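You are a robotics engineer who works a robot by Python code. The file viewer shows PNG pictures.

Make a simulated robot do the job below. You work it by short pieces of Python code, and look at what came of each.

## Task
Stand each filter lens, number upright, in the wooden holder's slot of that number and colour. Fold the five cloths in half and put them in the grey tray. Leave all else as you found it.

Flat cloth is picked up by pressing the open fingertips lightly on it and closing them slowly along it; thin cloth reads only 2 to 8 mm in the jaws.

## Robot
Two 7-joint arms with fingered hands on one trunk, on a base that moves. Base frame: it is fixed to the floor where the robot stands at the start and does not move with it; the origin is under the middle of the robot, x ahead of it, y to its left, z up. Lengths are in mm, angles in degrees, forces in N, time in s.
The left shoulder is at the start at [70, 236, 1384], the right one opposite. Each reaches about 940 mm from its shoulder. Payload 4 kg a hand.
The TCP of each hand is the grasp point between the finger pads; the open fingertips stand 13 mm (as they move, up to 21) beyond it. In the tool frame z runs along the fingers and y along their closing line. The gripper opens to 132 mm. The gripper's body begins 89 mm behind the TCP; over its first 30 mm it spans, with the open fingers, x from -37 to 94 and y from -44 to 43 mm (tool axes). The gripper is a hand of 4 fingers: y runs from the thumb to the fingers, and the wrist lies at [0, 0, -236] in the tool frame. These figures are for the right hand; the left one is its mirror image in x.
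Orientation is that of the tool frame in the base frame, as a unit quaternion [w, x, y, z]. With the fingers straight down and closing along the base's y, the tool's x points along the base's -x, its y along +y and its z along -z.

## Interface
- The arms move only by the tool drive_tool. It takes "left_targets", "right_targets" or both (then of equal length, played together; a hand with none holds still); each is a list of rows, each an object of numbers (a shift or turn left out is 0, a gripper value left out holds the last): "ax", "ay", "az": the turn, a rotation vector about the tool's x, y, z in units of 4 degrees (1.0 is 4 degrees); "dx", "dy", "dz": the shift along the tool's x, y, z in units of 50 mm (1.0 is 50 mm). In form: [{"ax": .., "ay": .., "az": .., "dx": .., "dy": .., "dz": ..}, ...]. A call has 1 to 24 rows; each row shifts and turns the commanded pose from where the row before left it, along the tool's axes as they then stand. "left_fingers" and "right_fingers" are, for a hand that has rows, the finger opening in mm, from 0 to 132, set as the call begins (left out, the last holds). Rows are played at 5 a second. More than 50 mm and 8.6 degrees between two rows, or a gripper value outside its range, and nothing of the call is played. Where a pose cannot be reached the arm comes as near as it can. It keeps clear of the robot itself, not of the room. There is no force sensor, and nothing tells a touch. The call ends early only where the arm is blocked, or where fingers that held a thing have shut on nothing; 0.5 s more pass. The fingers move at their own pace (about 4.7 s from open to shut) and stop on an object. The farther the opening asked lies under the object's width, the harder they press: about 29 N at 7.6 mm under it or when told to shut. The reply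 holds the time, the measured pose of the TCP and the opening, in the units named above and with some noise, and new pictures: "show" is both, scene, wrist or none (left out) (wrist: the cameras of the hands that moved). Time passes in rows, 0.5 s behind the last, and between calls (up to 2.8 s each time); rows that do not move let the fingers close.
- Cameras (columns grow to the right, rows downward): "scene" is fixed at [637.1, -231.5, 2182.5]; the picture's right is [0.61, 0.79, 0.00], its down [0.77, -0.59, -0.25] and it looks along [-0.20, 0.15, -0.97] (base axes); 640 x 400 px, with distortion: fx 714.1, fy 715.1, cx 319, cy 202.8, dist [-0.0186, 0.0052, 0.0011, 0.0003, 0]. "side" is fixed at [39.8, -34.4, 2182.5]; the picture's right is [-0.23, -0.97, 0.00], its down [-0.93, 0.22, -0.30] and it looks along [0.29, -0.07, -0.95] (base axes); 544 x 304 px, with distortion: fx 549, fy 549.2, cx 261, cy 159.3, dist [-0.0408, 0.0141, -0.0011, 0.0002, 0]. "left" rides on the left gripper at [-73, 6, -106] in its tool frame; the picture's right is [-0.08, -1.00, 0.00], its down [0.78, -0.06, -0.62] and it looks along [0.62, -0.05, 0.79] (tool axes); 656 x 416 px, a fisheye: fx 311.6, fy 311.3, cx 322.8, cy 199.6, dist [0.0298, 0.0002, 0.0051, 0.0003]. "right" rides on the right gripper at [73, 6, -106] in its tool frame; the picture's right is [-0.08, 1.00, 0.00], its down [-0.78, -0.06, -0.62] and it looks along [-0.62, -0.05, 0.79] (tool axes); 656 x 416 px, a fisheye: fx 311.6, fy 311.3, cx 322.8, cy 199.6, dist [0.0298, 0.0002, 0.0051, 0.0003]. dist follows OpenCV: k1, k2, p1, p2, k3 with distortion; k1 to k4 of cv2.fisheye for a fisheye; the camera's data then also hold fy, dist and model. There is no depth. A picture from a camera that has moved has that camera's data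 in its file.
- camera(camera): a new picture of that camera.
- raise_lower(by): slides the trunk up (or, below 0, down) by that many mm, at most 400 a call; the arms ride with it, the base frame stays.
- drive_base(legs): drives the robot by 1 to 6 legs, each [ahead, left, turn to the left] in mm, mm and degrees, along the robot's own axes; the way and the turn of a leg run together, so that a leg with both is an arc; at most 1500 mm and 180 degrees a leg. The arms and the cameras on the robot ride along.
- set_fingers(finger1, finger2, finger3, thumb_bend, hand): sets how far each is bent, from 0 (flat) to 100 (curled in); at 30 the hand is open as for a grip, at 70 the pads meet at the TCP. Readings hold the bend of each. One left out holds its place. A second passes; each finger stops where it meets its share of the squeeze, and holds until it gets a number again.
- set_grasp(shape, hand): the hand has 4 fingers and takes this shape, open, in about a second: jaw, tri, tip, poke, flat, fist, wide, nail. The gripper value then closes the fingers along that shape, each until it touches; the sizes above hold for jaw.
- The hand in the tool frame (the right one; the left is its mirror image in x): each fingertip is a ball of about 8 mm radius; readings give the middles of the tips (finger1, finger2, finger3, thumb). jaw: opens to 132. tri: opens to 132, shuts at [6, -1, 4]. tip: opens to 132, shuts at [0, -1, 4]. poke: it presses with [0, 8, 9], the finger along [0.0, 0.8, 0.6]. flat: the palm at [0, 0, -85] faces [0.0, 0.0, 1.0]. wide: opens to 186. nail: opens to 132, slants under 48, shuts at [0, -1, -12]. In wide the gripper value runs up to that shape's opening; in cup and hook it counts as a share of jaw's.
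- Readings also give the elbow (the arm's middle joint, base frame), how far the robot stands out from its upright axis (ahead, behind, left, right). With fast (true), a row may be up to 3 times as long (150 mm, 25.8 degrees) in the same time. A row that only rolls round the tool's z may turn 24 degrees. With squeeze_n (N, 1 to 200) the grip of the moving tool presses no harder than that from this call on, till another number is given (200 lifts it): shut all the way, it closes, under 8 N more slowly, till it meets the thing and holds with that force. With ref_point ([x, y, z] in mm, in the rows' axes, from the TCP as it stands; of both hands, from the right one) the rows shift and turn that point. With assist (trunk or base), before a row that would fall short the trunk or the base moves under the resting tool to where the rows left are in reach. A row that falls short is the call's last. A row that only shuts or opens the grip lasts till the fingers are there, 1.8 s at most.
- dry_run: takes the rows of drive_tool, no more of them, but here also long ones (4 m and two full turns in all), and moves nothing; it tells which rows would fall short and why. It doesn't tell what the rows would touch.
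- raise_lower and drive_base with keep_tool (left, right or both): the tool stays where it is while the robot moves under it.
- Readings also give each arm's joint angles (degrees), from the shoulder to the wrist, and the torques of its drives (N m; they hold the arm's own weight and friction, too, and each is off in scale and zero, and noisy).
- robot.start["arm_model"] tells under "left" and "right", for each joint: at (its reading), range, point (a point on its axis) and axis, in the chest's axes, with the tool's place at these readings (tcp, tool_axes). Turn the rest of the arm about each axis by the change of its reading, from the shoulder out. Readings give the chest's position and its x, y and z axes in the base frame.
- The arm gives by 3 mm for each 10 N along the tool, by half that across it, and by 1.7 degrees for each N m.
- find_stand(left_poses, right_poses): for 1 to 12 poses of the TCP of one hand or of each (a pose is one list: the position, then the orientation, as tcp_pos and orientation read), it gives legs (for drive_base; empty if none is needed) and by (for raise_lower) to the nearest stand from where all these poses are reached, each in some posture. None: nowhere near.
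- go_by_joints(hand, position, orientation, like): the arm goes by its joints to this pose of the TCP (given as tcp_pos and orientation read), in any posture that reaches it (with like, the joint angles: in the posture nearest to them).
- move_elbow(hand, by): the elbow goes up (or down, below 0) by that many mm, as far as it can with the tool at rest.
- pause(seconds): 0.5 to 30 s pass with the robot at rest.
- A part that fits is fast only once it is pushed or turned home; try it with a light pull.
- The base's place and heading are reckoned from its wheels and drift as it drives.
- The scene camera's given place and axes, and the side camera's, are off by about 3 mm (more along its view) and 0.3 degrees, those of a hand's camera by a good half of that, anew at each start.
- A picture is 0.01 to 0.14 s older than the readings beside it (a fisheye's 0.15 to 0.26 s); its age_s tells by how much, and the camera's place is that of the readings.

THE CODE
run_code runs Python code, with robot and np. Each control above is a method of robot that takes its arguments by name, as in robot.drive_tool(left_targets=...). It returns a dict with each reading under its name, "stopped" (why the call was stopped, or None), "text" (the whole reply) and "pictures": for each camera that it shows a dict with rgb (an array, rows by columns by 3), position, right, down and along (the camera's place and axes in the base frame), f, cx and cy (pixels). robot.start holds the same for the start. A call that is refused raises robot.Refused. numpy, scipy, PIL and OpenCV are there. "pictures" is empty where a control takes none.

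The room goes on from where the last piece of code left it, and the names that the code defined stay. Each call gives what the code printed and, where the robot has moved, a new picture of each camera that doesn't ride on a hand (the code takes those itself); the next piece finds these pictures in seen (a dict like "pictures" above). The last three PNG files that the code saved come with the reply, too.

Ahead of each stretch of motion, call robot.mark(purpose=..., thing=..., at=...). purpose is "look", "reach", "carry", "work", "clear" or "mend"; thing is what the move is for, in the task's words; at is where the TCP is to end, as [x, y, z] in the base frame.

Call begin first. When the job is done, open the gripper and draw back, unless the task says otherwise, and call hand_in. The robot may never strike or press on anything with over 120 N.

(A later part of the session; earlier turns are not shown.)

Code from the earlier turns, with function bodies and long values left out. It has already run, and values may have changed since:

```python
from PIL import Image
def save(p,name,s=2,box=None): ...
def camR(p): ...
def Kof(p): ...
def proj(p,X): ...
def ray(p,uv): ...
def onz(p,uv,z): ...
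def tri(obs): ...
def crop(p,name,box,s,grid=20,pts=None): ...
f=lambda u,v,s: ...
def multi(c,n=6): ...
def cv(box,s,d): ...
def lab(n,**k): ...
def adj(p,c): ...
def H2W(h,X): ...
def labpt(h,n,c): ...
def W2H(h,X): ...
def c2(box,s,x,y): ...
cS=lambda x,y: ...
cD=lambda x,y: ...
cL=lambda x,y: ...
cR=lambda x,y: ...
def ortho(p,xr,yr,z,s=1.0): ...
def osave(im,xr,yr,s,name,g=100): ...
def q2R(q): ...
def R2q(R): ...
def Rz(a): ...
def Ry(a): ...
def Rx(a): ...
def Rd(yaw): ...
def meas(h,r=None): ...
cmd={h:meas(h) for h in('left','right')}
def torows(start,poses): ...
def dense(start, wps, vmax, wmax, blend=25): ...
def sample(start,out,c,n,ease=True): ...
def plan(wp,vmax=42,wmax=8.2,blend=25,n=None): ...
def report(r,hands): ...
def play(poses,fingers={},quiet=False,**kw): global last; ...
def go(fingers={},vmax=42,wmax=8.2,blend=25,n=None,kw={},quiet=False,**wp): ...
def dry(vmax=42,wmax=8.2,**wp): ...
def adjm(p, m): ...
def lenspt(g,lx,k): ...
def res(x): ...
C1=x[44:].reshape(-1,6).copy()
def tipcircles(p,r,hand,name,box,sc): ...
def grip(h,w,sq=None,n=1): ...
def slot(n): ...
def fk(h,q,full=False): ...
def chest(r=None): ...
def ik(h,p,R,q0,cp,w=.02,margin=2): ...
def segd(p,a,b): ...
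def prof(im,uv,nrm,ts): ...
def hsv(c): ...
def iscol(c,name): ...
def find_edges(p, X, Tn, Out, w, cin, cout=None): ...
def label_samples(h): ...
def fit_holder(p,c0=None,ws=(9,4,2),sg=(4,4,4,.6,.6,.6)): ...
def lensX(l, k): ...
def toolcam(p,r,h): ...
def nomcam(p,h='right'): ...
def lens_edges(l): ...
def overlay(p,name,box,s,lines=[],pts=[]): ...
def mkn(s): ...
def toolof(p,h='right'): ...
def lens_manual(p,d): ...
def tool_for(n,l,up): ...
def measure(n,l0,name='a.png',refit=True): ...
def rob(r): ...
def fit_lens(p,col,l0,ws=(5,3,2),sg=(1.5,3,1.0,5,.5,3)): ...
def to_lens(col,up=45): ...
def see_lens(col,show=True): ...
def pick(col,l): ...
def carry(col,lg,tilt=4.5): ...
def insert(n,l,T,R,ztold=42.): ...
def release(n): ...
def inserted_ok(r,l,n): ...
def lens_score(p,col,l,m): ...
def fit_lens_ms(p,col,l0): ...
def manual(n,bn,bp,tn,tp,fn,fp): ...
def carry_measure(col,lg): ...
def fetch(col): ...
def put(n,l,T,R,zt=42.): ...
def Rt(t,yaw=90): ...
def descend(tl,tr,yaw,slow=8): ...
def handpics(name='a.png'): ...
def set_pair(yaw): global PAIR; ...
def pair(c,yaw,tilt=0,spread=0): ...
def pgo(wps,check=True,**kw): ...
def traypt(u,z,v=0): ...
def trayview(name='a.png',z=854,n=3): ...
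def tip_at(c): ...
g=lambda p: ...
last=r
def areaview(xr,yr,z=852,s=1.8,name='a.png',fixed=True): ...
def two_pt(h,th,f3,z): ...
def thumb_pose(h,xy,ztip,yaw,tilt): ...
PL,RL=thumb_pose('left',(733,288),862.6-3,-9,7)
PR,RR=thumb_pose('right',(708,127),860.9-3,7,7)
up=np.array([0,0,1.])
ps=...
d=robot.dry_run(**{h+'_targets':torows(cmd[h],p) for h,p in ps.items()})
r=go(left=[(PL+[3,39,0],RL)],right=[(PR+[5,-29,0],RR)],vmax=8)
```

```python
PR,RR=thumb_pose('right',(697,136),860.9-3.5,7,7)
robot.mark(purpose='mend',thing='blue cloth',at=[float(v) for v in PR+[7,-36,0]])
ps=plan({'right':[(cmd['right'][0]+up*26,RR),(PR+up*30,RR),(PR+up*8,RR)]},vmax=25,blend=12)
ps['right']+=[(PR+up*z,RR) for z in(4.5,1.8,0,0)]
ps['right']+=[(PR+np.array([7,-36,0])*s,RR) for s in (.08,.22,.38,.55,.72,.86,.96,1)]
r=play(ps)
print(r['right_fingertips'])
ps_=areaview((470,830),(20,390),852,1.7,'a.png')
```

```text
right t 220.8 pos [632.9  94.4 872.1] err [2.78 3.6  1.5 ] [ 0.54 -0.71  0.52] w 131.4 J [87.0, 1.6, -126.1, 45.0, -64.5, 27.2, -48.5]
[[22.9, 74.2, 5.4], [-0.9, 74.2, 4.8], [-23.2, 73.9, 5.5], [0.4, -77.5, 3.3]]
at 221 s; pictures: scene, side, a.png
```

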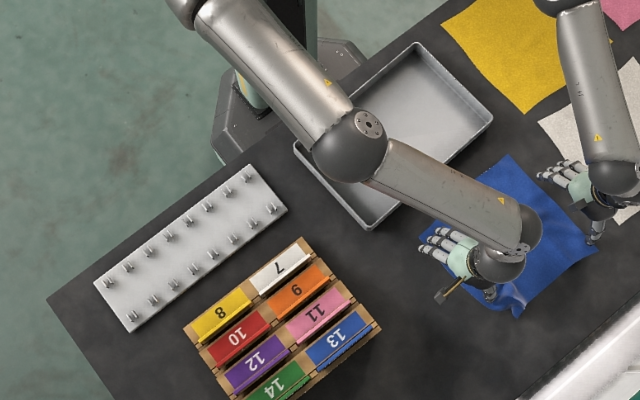

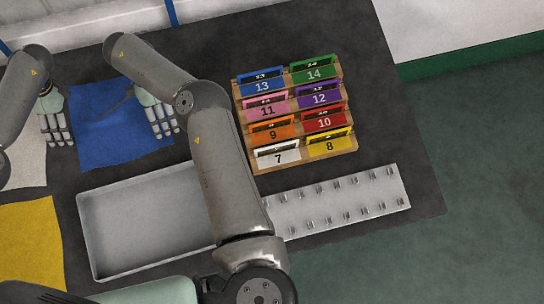

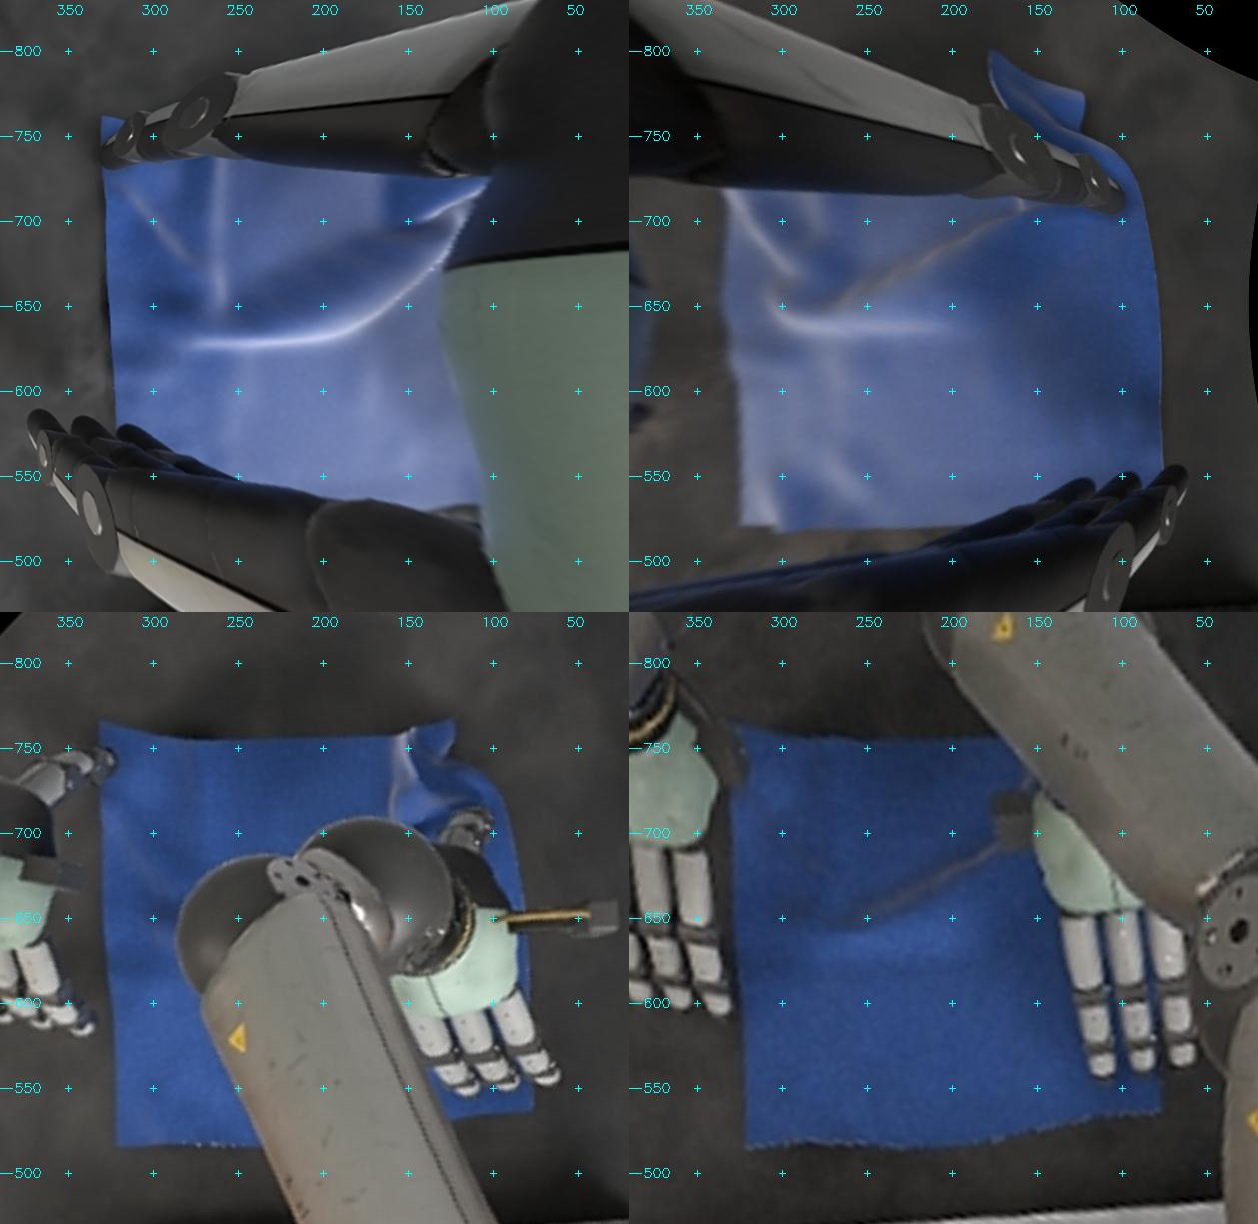

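```python
Rb=multi('right',5); Sn=multi('scene',5)
c=proj(Rb,np.array([[755,130,865.]]))[0]; print(c)
crop(Rb,'a.png',(int(c[0])-60,int(c[1])-70,int(c[0])+70,int(c[1])+60),7)
Sa=adj(Sn,C1[0]); c=proj(Sa,np.array([[745,130,865.]]))[0]; print(c)
crop(Sa,'b.png',(int(c[0])-45,int(c[1])-45,int(c[0])+45,int(c[1])+40),10,10)
```

```text
[ 98.16 233.69]
[512.93 306.11]
at 221 s; pictures: a.png, b.png
```

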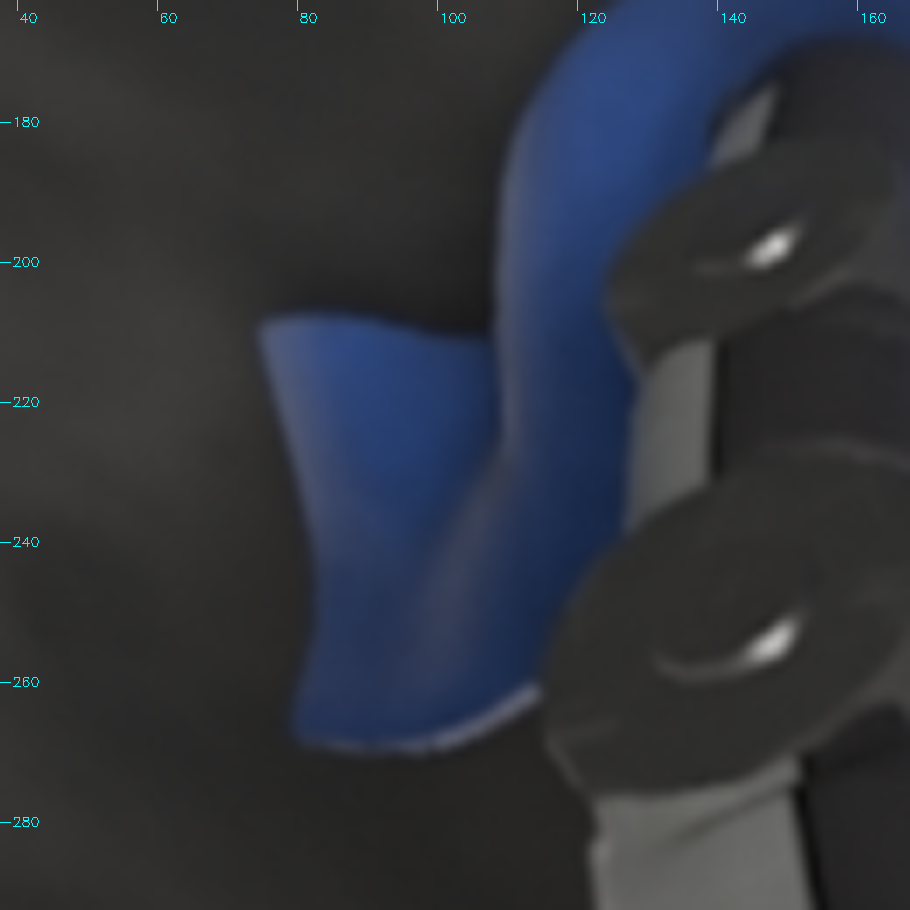

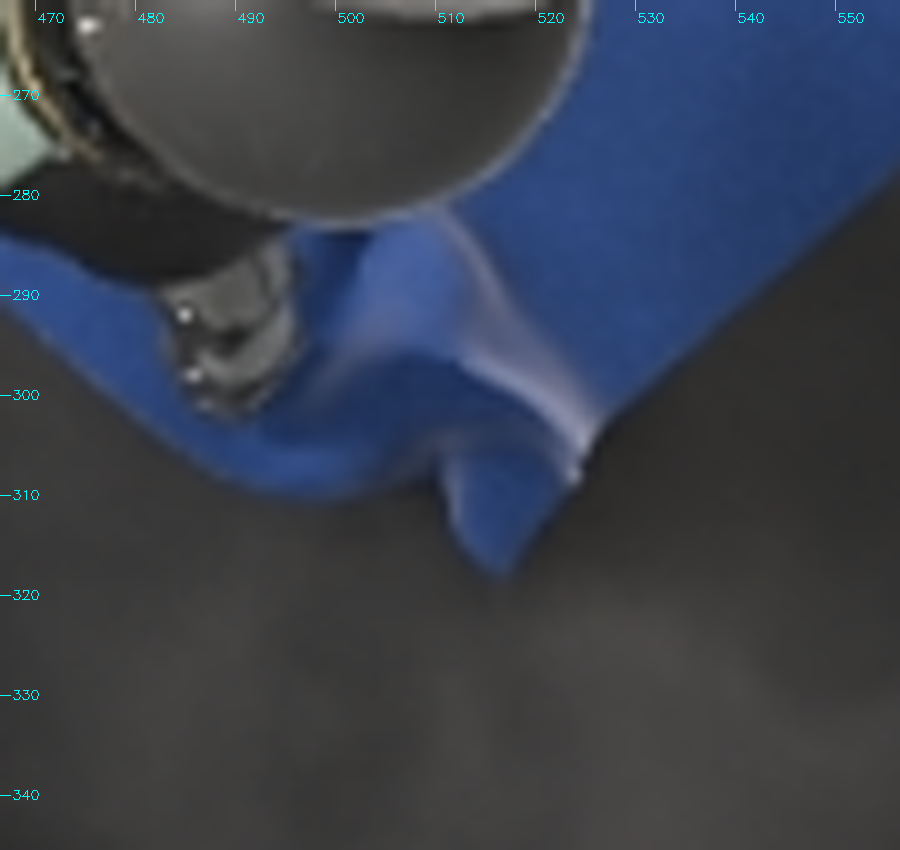

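```python
Y=3; Rr=Rd(90+Y)
TL=np.array([638,290,866.]); TR=np.array([653,113,864.3])
robot.mark(purpose='reach',thing='blue cloth',at=[float(v) for v in TL])
ps=plan({'left':[(cmd['left'][0]+up*26,cmd['left'][1]),(TL+up*34,Rr)],'right':[(cmd['right'][0]+up*28,cmd['right'][1]),(TR+up*36,Rr)]},vmax=25,blend=12,n=12)
# lift first with the fingers as they are, then close on the way
r=play({h:p[:3] for h,p in ps.items()},quiet=True); print([p[2][0] for p in ps.values()])
r=play({h:p[3:] for h,p in ps.items()},{'left':42,'right':42})
print(r['left_fingertips'],r['right_fingertips'])
ps_=areaview((470,830),(20,390),852,1.7,'a.png')
```

```text
[array([662.43, 338.7 , 889.08]), array([630.12,  90.8 , 882.53])]
left t 225.2 pos [635.2 291.9 899.8] err [-2.8  1.9 -0.2] [-0.07 -0.25 -0.  ] w 40.3 J [89.8, 7.8, -117.3, 58.8, -65.8, 13.2, -33.4]
right t 225.2 pos [652.9 113.  898.8] err [-0.1  0.  -1.5] [ 0.07  0.25 -0.  ] w 42.8 J [89.8, 3.2, -121.7, 50.7, -64.2, 19.3, -40.6]
[[-23.1, 26.6, 5.1], [0.0, 27.1, 5.3], [23.4, 26.7, 5.0], [-0.4, -30.8, 2.9]] [[22.9, 28.0, 5.2], [-0.5, 27.8, 5.2], [-22.8, 29.2, 5.1], [-0.7, -31.8, 3.3]]
at 225 s; pictures: scene, side, a.png
```

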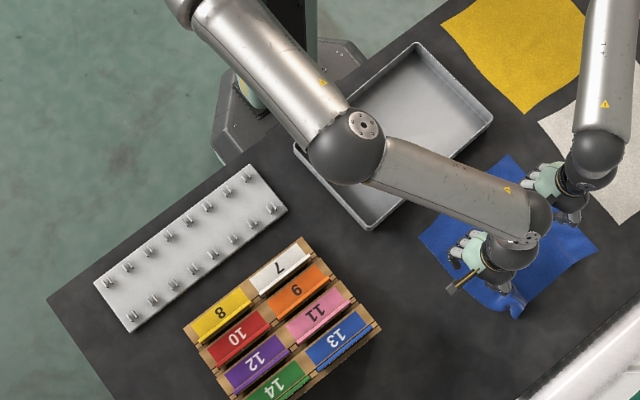

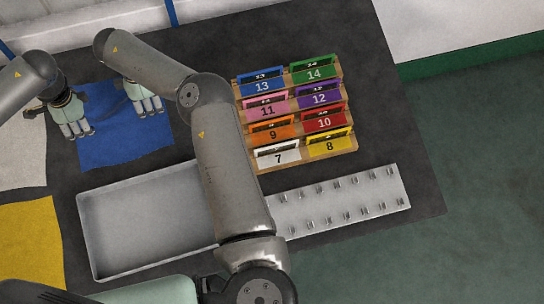

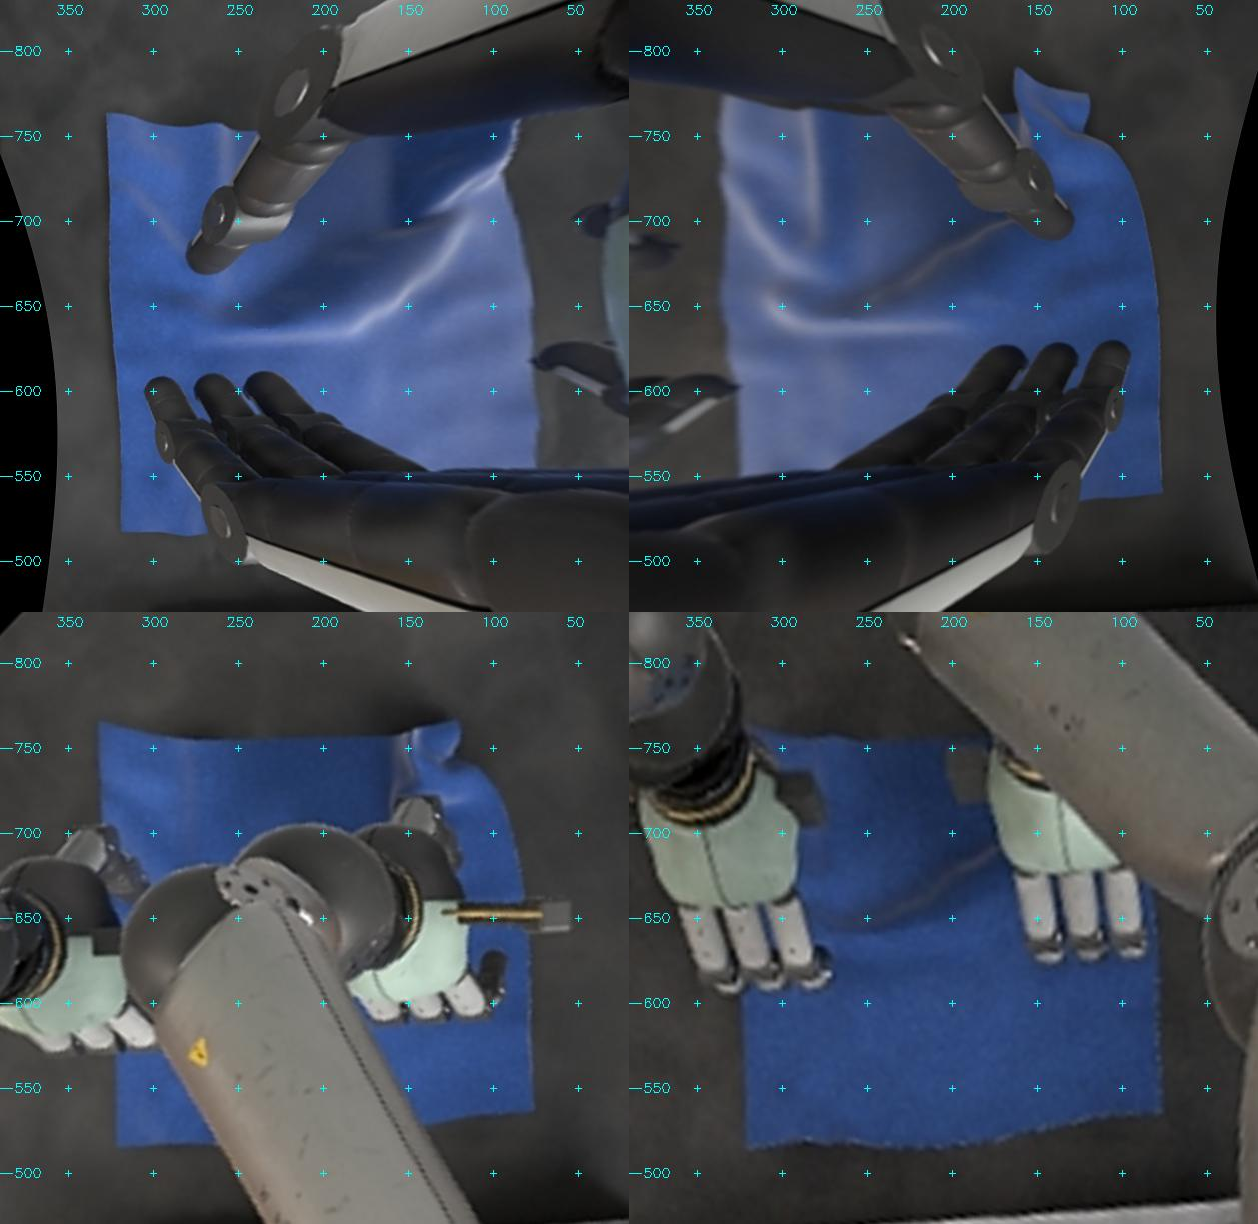

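```python
Y=4; Rt=Rz(Y)@Ry(2.0)@Rd(90)
TL=np.array([635,289,864.8]); TR=np.array([655.5,113,863.1])
def descend2(tl,tr,Rl,Rr_=None,slow=8):
    Rr_=Rl if Rr_ is None else Rr_
    tl=np.array(tl,float); tr=np.array(tr,float)
    ps=plan({'left':[(tl+[0,0,slow],Rl)],'right':[(tr+[0,0,slow],Rr_)]},vmax=35)
    for h,t,R in(('left',tl,Rl),('right',tr,Rr_)): ps[h]+=[(t+[0,0,z],R) for z in(slow*.55,slow*.2,0)]
    return play(ps)
r=descend2(TL,TR,Rt)
def tips(r):
    for h in('left','right'):
        p,R=meas(h); T=np.array(r[h+'_fingertips']); print(h,T.tolist(),'world',np.round(p+T@R.T,1).tolist())
tips(r)
ps_=areaview((470,830),(20,390),852,1.7,'a.png',fixed=False)
```

```text
left t 226.7 pos [633.6 290.3 868.8] err [-1.4  1.3  4. ] [ 0.09 -0.7  -0.11] w 42.1 J [85.9, 4.6, -119.0, 51.4, -64.5, 15.4, -35.4]
right t 226.7 pos [657.4 113.4 865.7] err [1.9 0.4 2.6] [ 0.16 -0.45 -0.11] w 42.8 J [84.9, -2.4, -126.3, 38.7, -62.5, 24.7, -45.1]
left [[-23.1, 28.2, 5.0], [0.2, 29.0, 4.8], [22.2, 29.4, 5.5], [-0.4, -30.8, 2.9]] world [[603.8, 311.4, 864.5], [604.6, 288.1, 864.7], [605.7, 266.2, 863.9], [664.2, 292.8, 865.2]]
right [[23.3, 28.7, 4.9], [-0.3, 28.9, 4.4], [-22.8, 29.2, 5.1], [-0.8, -30.5, 2.8]] world [[630.2, 88.2, 861.5], [628.4, 111.7, 862.1], [626.6, 134.2, 861.4], [687.7, 116.3, 862.1]]
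at 227 s; pictures: scene, side, a.png
```

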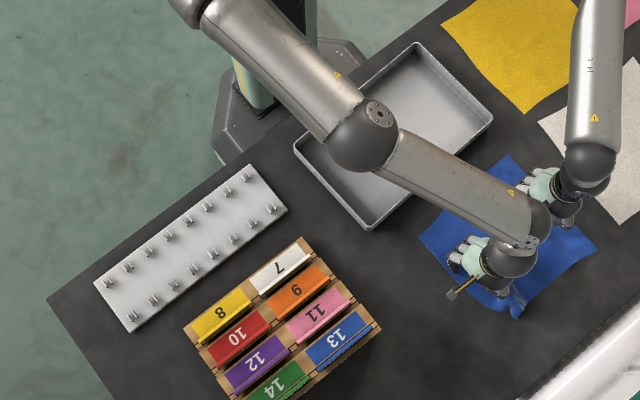

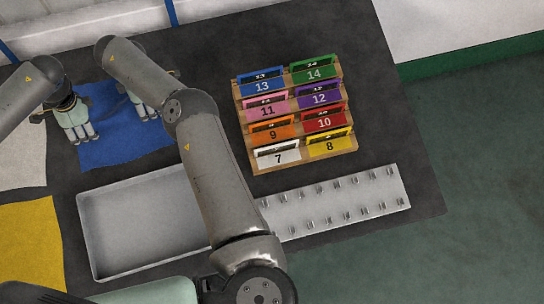

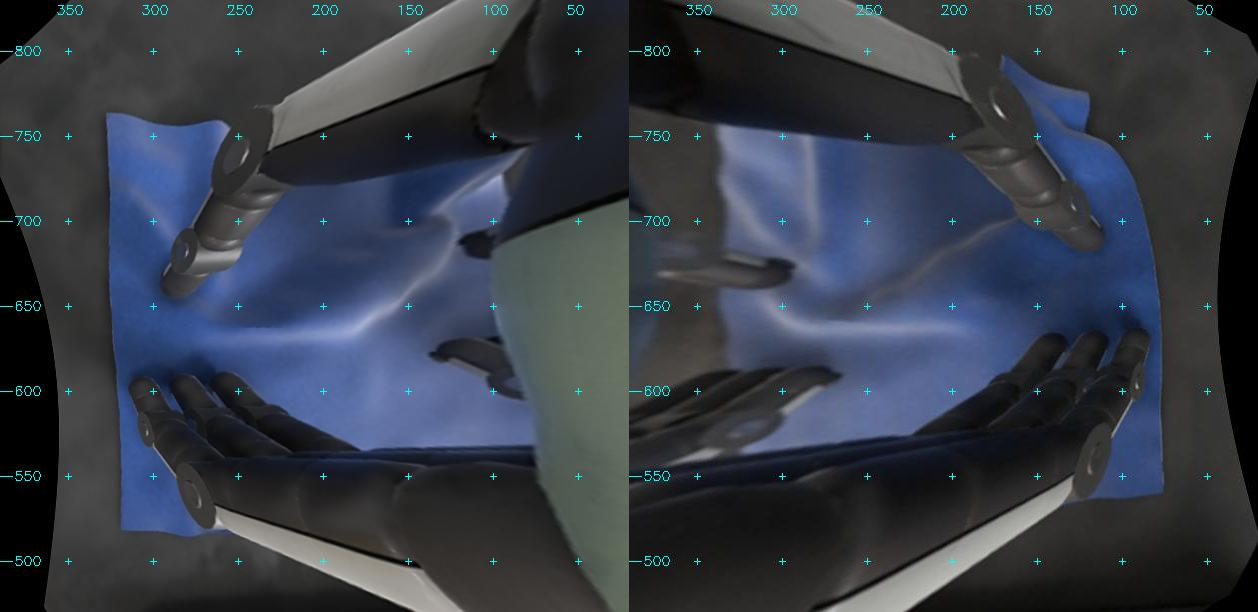

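```python
robot.mark(purpose='work',thing='blue cloth',at=[float(v) for v in TL])
r=play({'left':[(TL+[0,0,1.9],Rt)]*9,'right':[(TR+[0,0,.6],Rt)]*9},{'left':0,'right':0},squeeze_n=20)
tips(r); print(r['left_bend'],r['right_bend'])
ps_=areaview((470,830),(20,390),852,1.7,'a.png')
```

```text
left t 229.0 pos [633.7 290.4 869. ] err [-1.3  1.4  2.3] [ 0.   -0.46 -0.19] w 15.8 J [85.9, 4.4, -119.1, 51.0, -64.7, 15.7, -35.7]
right t 229.0 pos [657.8 113.7 866.8] err [2.3 0.7 3.1] [ 0.09 -0.54 -0.11] w 4.0 J [85.0, -2.4, -126.3, 38.7, -62.7, 24.8, -45.1]
left [[-23.1, 5.7, 4.3], [-0.6, 0.4, 4.9], [22.9, 2.4, 5.1], [-0.4, -30.8, 2.9]] world [[626.4, 313.1, 864.8], [633.1, 291.0, 864.1], [632.7, 267.4, 864.0], [664.3, 292.8, 865.3]]
right [[23.0, 2.4, 5.4], [-0.5, -0.7, 5.9], [-23.2, 1.5, 6.5], [0.3, -21.9, 4.0]] world [[656.8, 90.6, 861.4], [658.3, 114.2, 860.9], [654.6, 136.7, 860.4], [679.6, 114.9, 862.2]]
[71.0, 73.0, 72.0, 57.0] [72.0, 73.0, 72.0, 63.0]
at 230 s; pictures: scene, side, a.png
```

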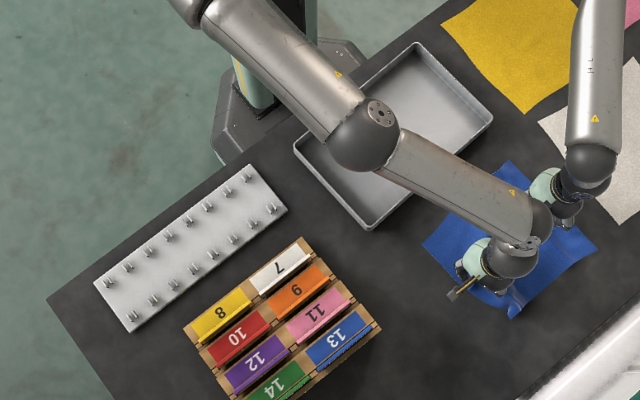

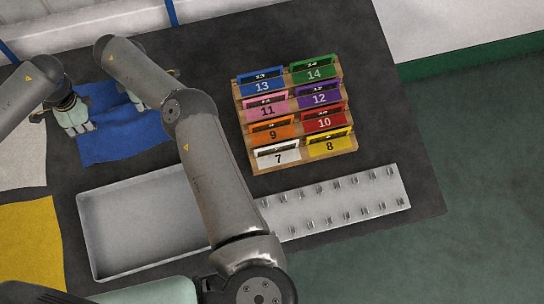

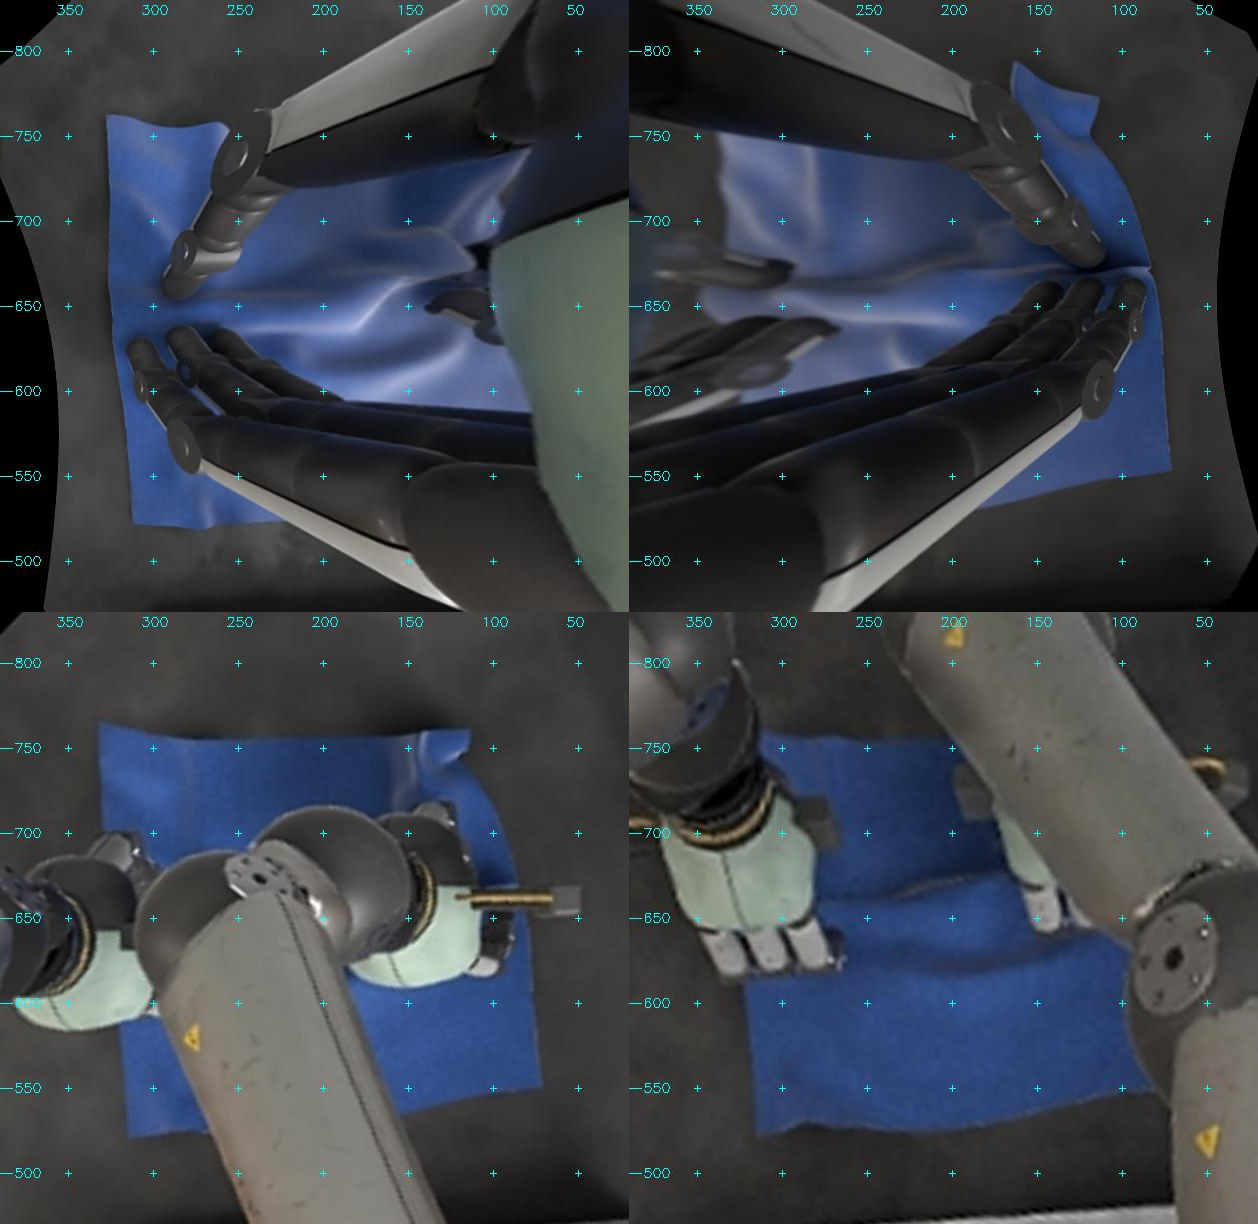

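```python
Lb,Rb=multi('left',4),multi('right',4)
crop(Rb,'a.png',(180,90,470,290),4); crop(Lb,'b.png',(180,90,470,290),4)
r=robot.camera(camera='right'); print({k:v for k,v in r.items() if 'finger' in k or 'width' in k or 'bend' in k})
```

```text
{}
at 230 s; pictures: a.png, b.png
```

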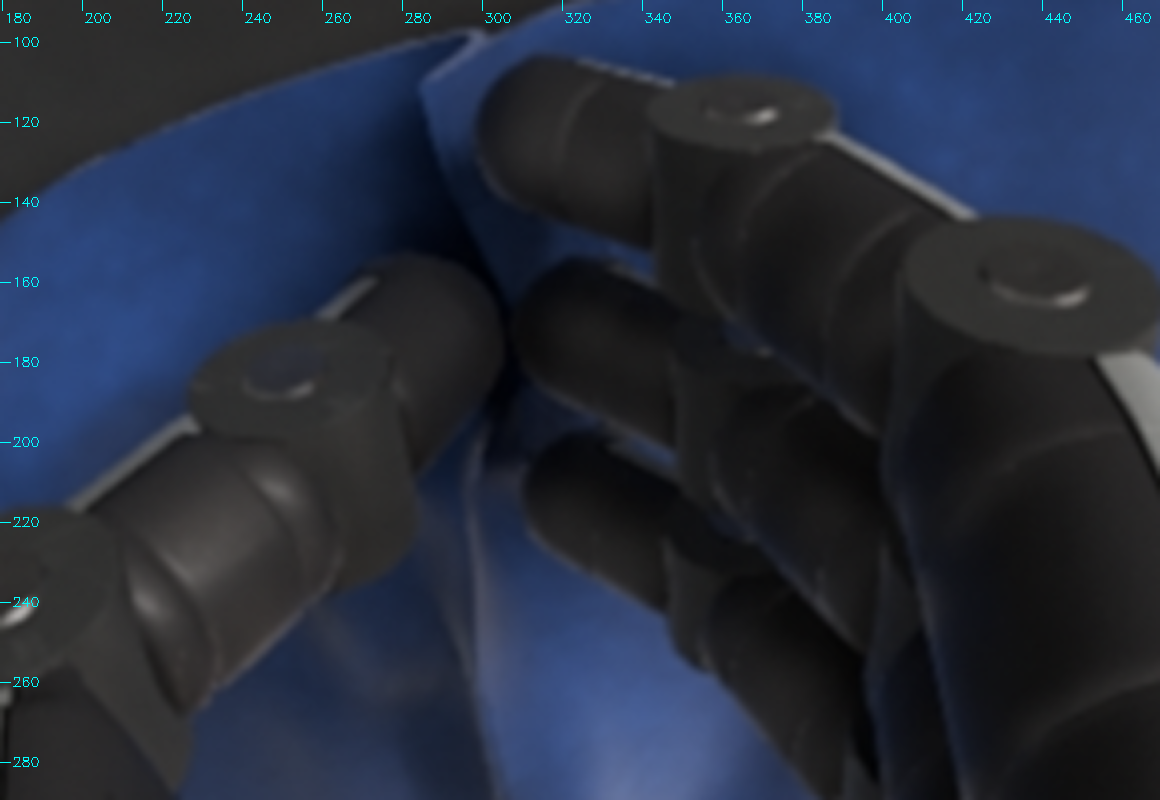

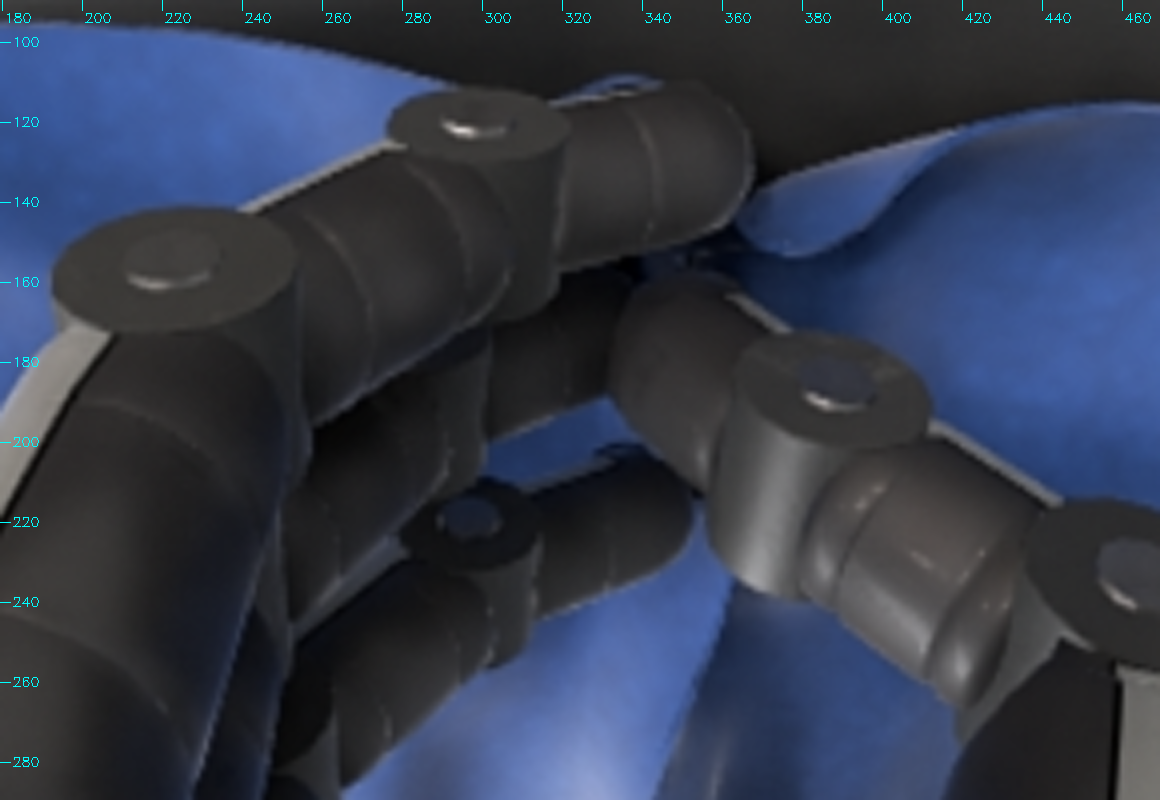

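```python
r=robot.pause(seconds=0.5); last=r
tips(r); print(r['left_bend'],r['right_bend'],r['left_gripper_width'],r['right_gripper_width'],r['left_tcp_pos'],r['right_tcp_pos'])
ps_=areaview((470,830),(20,390),852,1.7,'a.png')
Lb,Rb=handpics('b.png')
```

```text
left [[-23.5, -10.0, -0.3], [0.5, -1.6, 4.6], [23.4, -10.5, 0.0], [0.2, -14.7, -0.3]] world [[642.1, 314.8, 867.7], [635.2, 290.3, 863.1], [645.7, 268.0, 867.3], [648.4, 291.5, 867.5]]
right [[23.2, -3.5, 2.5], [0.6, 3.5, 5.4], [-22.9, -2.8, 4.6], [-0.2, -12.8, 5.0]] world [[666.7, 91.3, 865.4], [658.1, 113.4, 862.7], [662.8, 137.2, 863.4], [674.4, 115.3, 862.7]]
[77.0, 74.0, 78.0, 64.0] [75.0, 71.0, 74.0, 70.0] 3.2 0.0 [633.7, 290.7, 867.7] [661.7, 114.2, 868.0]
at 231 s; pictures: scene, side, a.png, b.png
```

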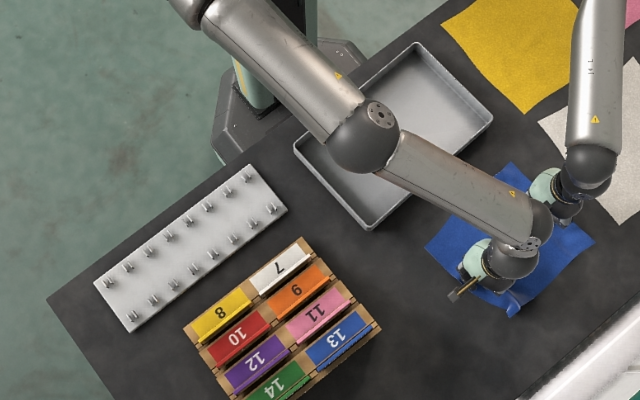

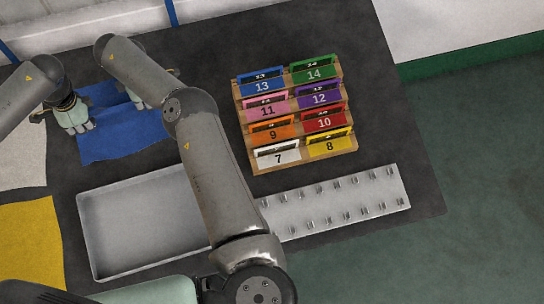

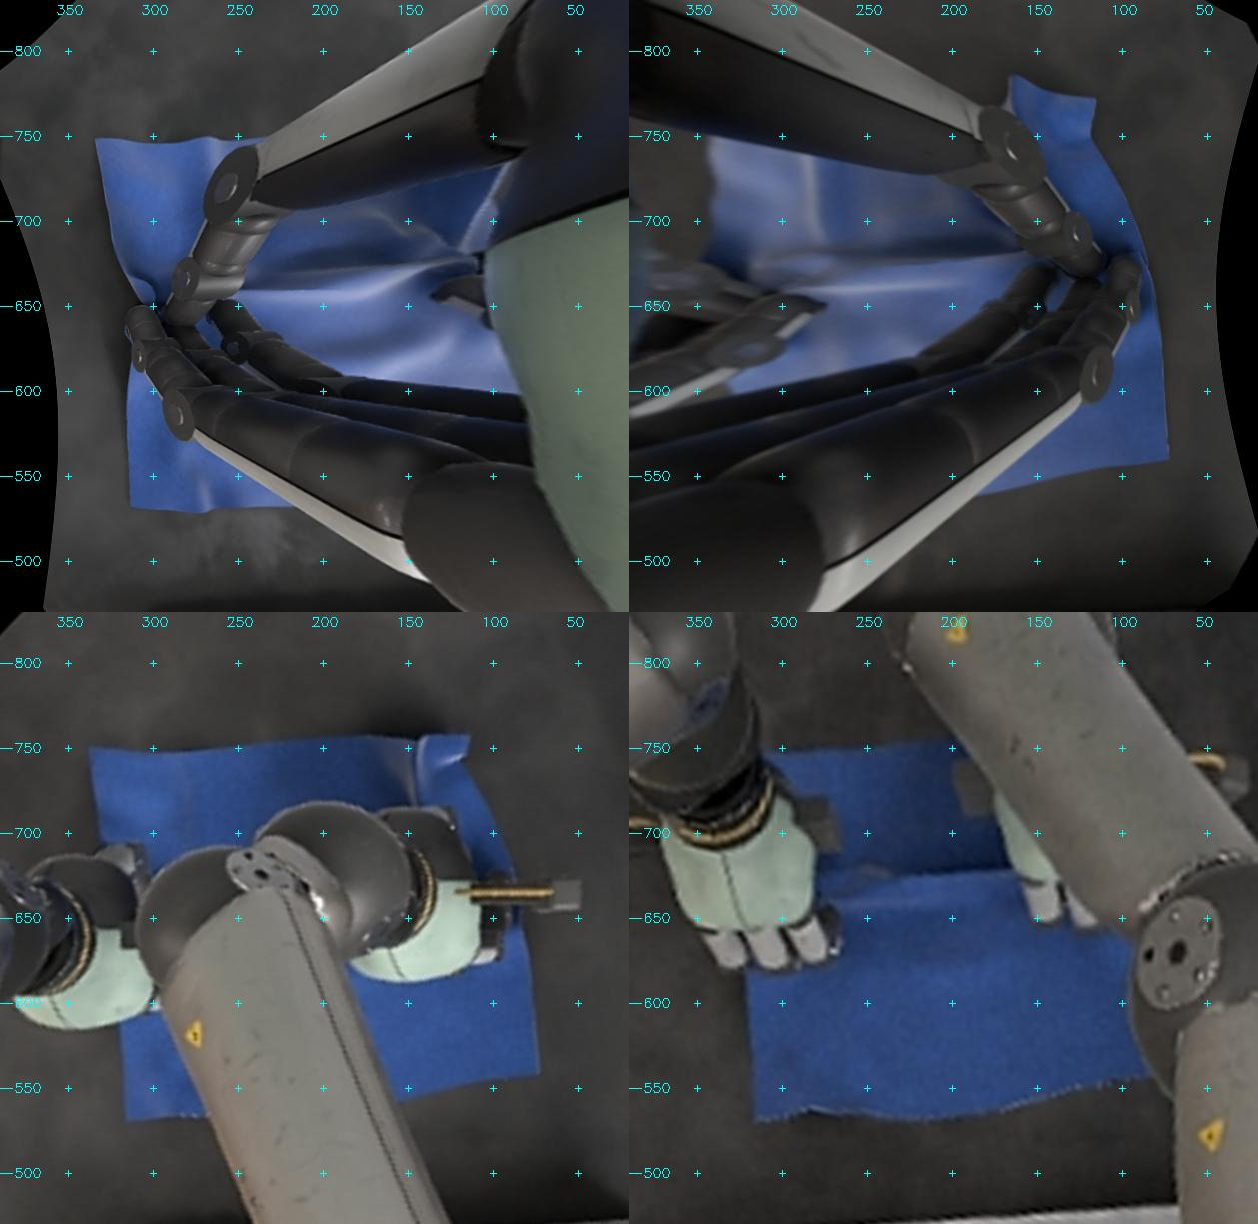

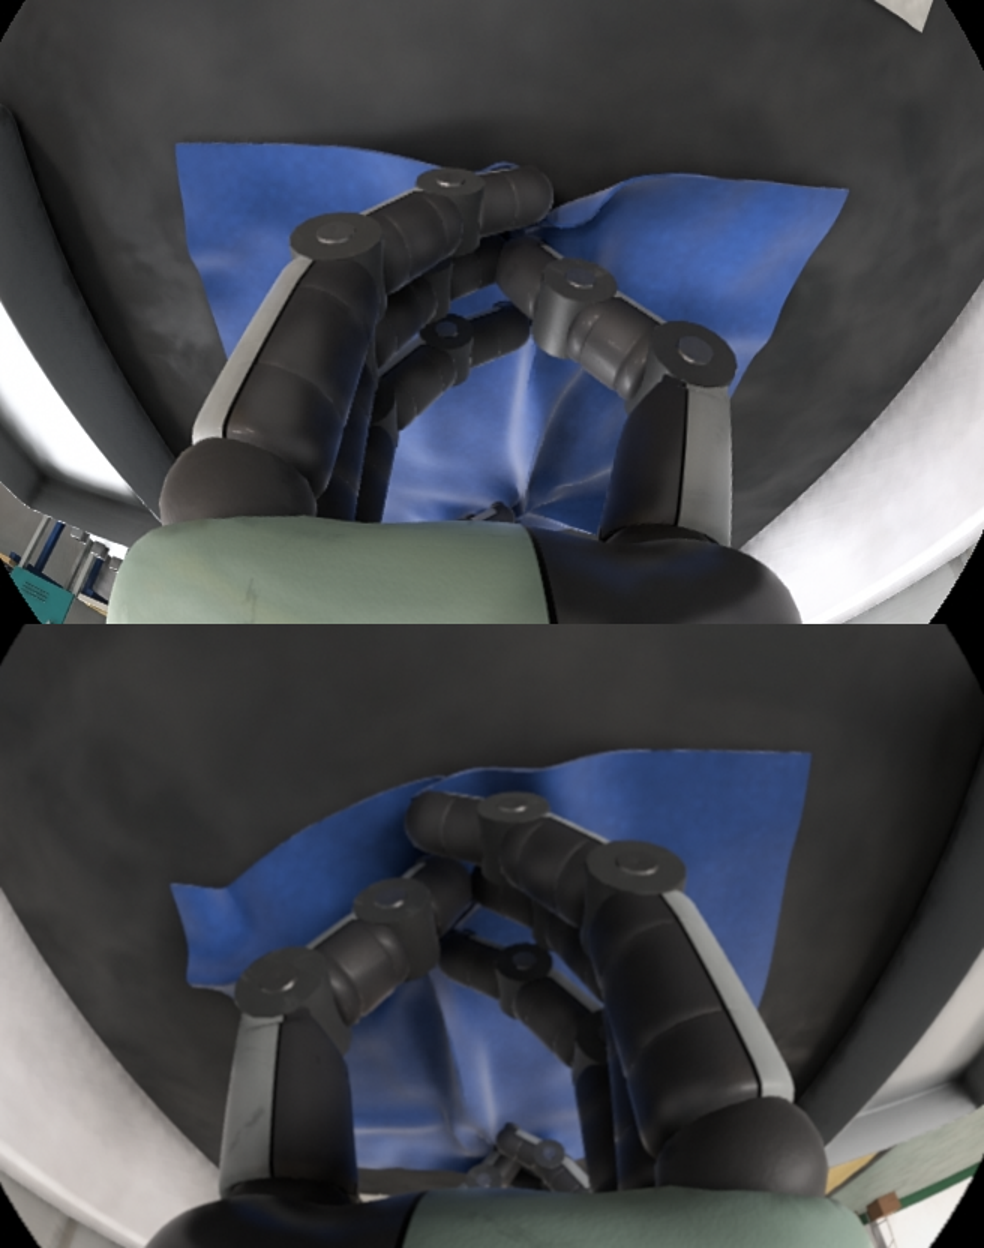

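```python
Y=7; Rt=Rz(Y)@Ry(0.4)@Rd(90)
TL=np.array([639,286,866.]); TR=np.array([665,116,864.])
robot.mark(purpose='mend',thing='blue cloth',at=[float(v) for v in TL])
ps=plan({'left':[(cmd['left'][0]+up*12,cmd['left'][1]),(TL+up*14,Rt)],'right':[(cmd['right'][0]+up*14,cmd['right'][1]),(TR+up*15,Rt)]},vmax=8,blend=5,n=8)
print(np.round([p[0] for p in ps['left']],1))
r=play(ps,{'left':44,'right':44})
tips(r)
ps_=areaview((470,830),(20,390),852,1.7,'a.png')
```

```text
[[635.  289.  867.7]
 [635.  289.  869.8]
 [635.  289.  872.3]
 [635.  289.  874.8]
 [635.4 288.7 877.3]
 [636.6 287.8 879.2]
 [638.2 286.6 879.7]
 [639.  286.  880. ]]
left t 233.5 pos [636.3 287.7 880. ] err [-2.7  1.7  0. ] [-0.12 -0.25 -0.1 ] w 44.6 J [87.0, 6.1, -117.1, 54.6, -65.3, 13.0, -31.4]
right t 233.5 pos [665.7 116.6 877.1] err [ 0.7  0.6 -1.9] [ 0.09  0.17 -0.03] w 43.2 J [86.5, -2.2, -126.5, 40.0, -62.2, 24.7, -47.2]
left [[-23.3, 30.0, 5.4], [0.1, 29.2, 5.0], [23.3, 29.2, 5.1], [-0.4, -32.2, 3.4]] world [[603.7, 307.2, 874.6], [607.3, 284.1, 875.1], [610.1, 261.0, 875.0], [668.2, 292.0, 876.5]]
right [[23.4, 29.8, 5.4], [0.6, 30.0, 5.7], [-22.7, 29.3, 4.9], [1.2, -30.7, 3.9]] world [[638.9, 89.8, 871.9], [635.9, 112.4, 871.7], [633.8, 135.6, 872.5], [696.3, 119.1, 872.9]]
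at 234 s; pictures: scene, side, a.png
```

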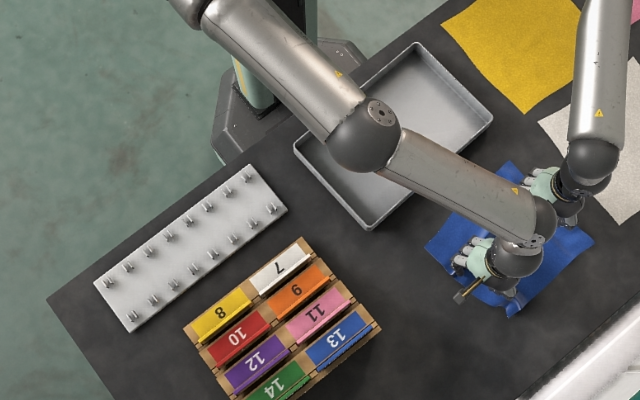

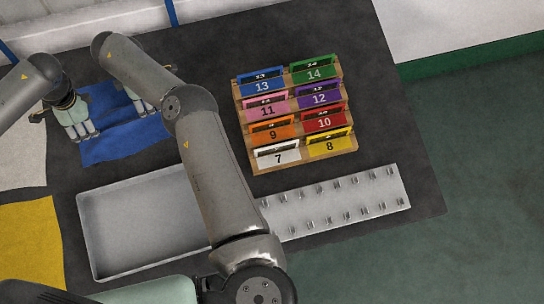

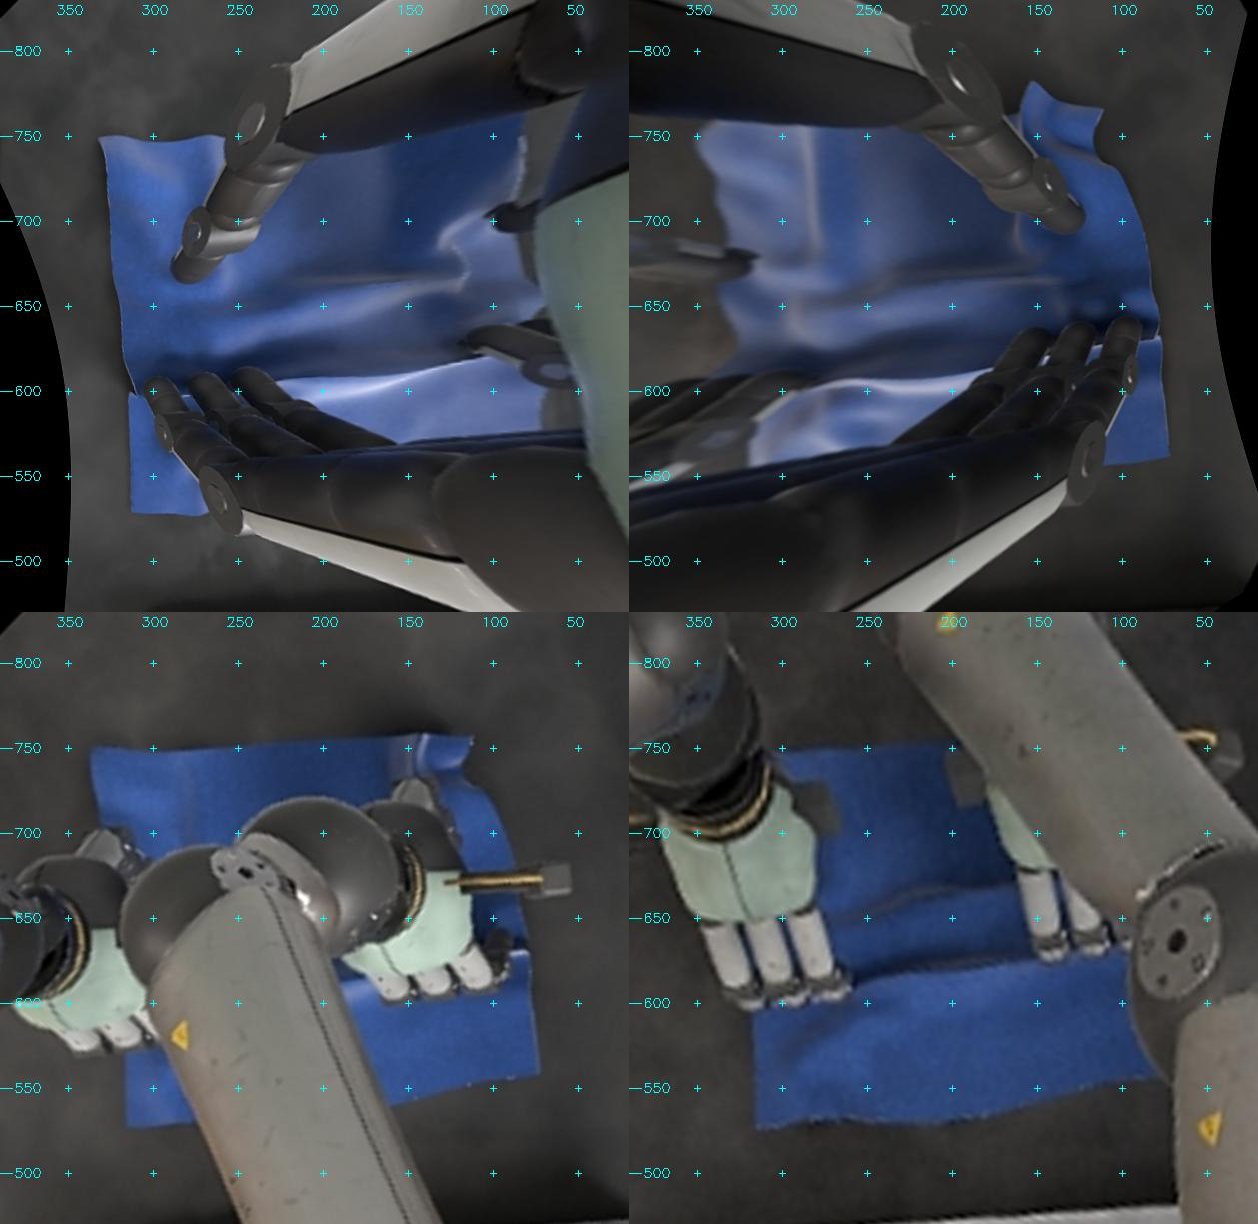

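```python
TL=np.array([634.5,285.5,866.3]); TR=np.array([661,115.5,865.4])
l0,r0=cmd['left'][0],cmd['right'][0]
ps={'left':[(l0+(TL+up*12-l0)*s,Rt) for s in(.5,1)]+[(TL+up*z,Rt) for z in(8.5,5,2,0)],
    'right':[(r0+(TR+up*12-r0)*s,Rt) for s in(.5,1)]+[(TR+up*z,Rt) for z in(8.5,5,2,0)]}
r=play(ps,{'left':36,'right':36})
tips(r)
ps_=areaview((470,830),(20,390),852,1.7,'a.png',fixed=False)
```

```text
left t 234.6 pos [631.6 287.4 872.5] err [-2.9  1.9  6.2] [-0.12 -0.25 -0.1 ] w 34.2 J [86.4, 6.4, -117.0, 55.4, -64.8, 12.1, -30.9]
right t 234.6 pos [661.  116.  870.1] err [0.  0.5 4.7] [ 0.09  0.17 -0.03] w 33.8 J [86.0, -1.5, -125.9, 41.4, -61.8, 23.4, -46.6]
STOPPED stopped in row 4 (right hand): the held thing left the tool; the commanded pose is now the measured one
left [[-23.2, 25.2, 5.6], [-0.7, 26.7, 4.6], [22.8, 24.8, 5.1], [-0.3, -25.1, 2.9]] world [[603.8, 307.4, 866.9], [605.0, 284.9, 868.0], [609.7, 261.8, 867.5], [656.5, 290.7, 869.5]]
right [[23.2, 25.5, 5.3], [-0.5, 25.8, 4.5], [-22.2, 24.8, 6.1], [0.0, -25.4, 3.4]] world [[638.5, 89.9, 865.0], [635.3, 113.4, 865.9], [633.6, 135.0, 864.3], [686.2, 119.1, 866.5]]
at 235 s; pictures: scene, side, a.png
```

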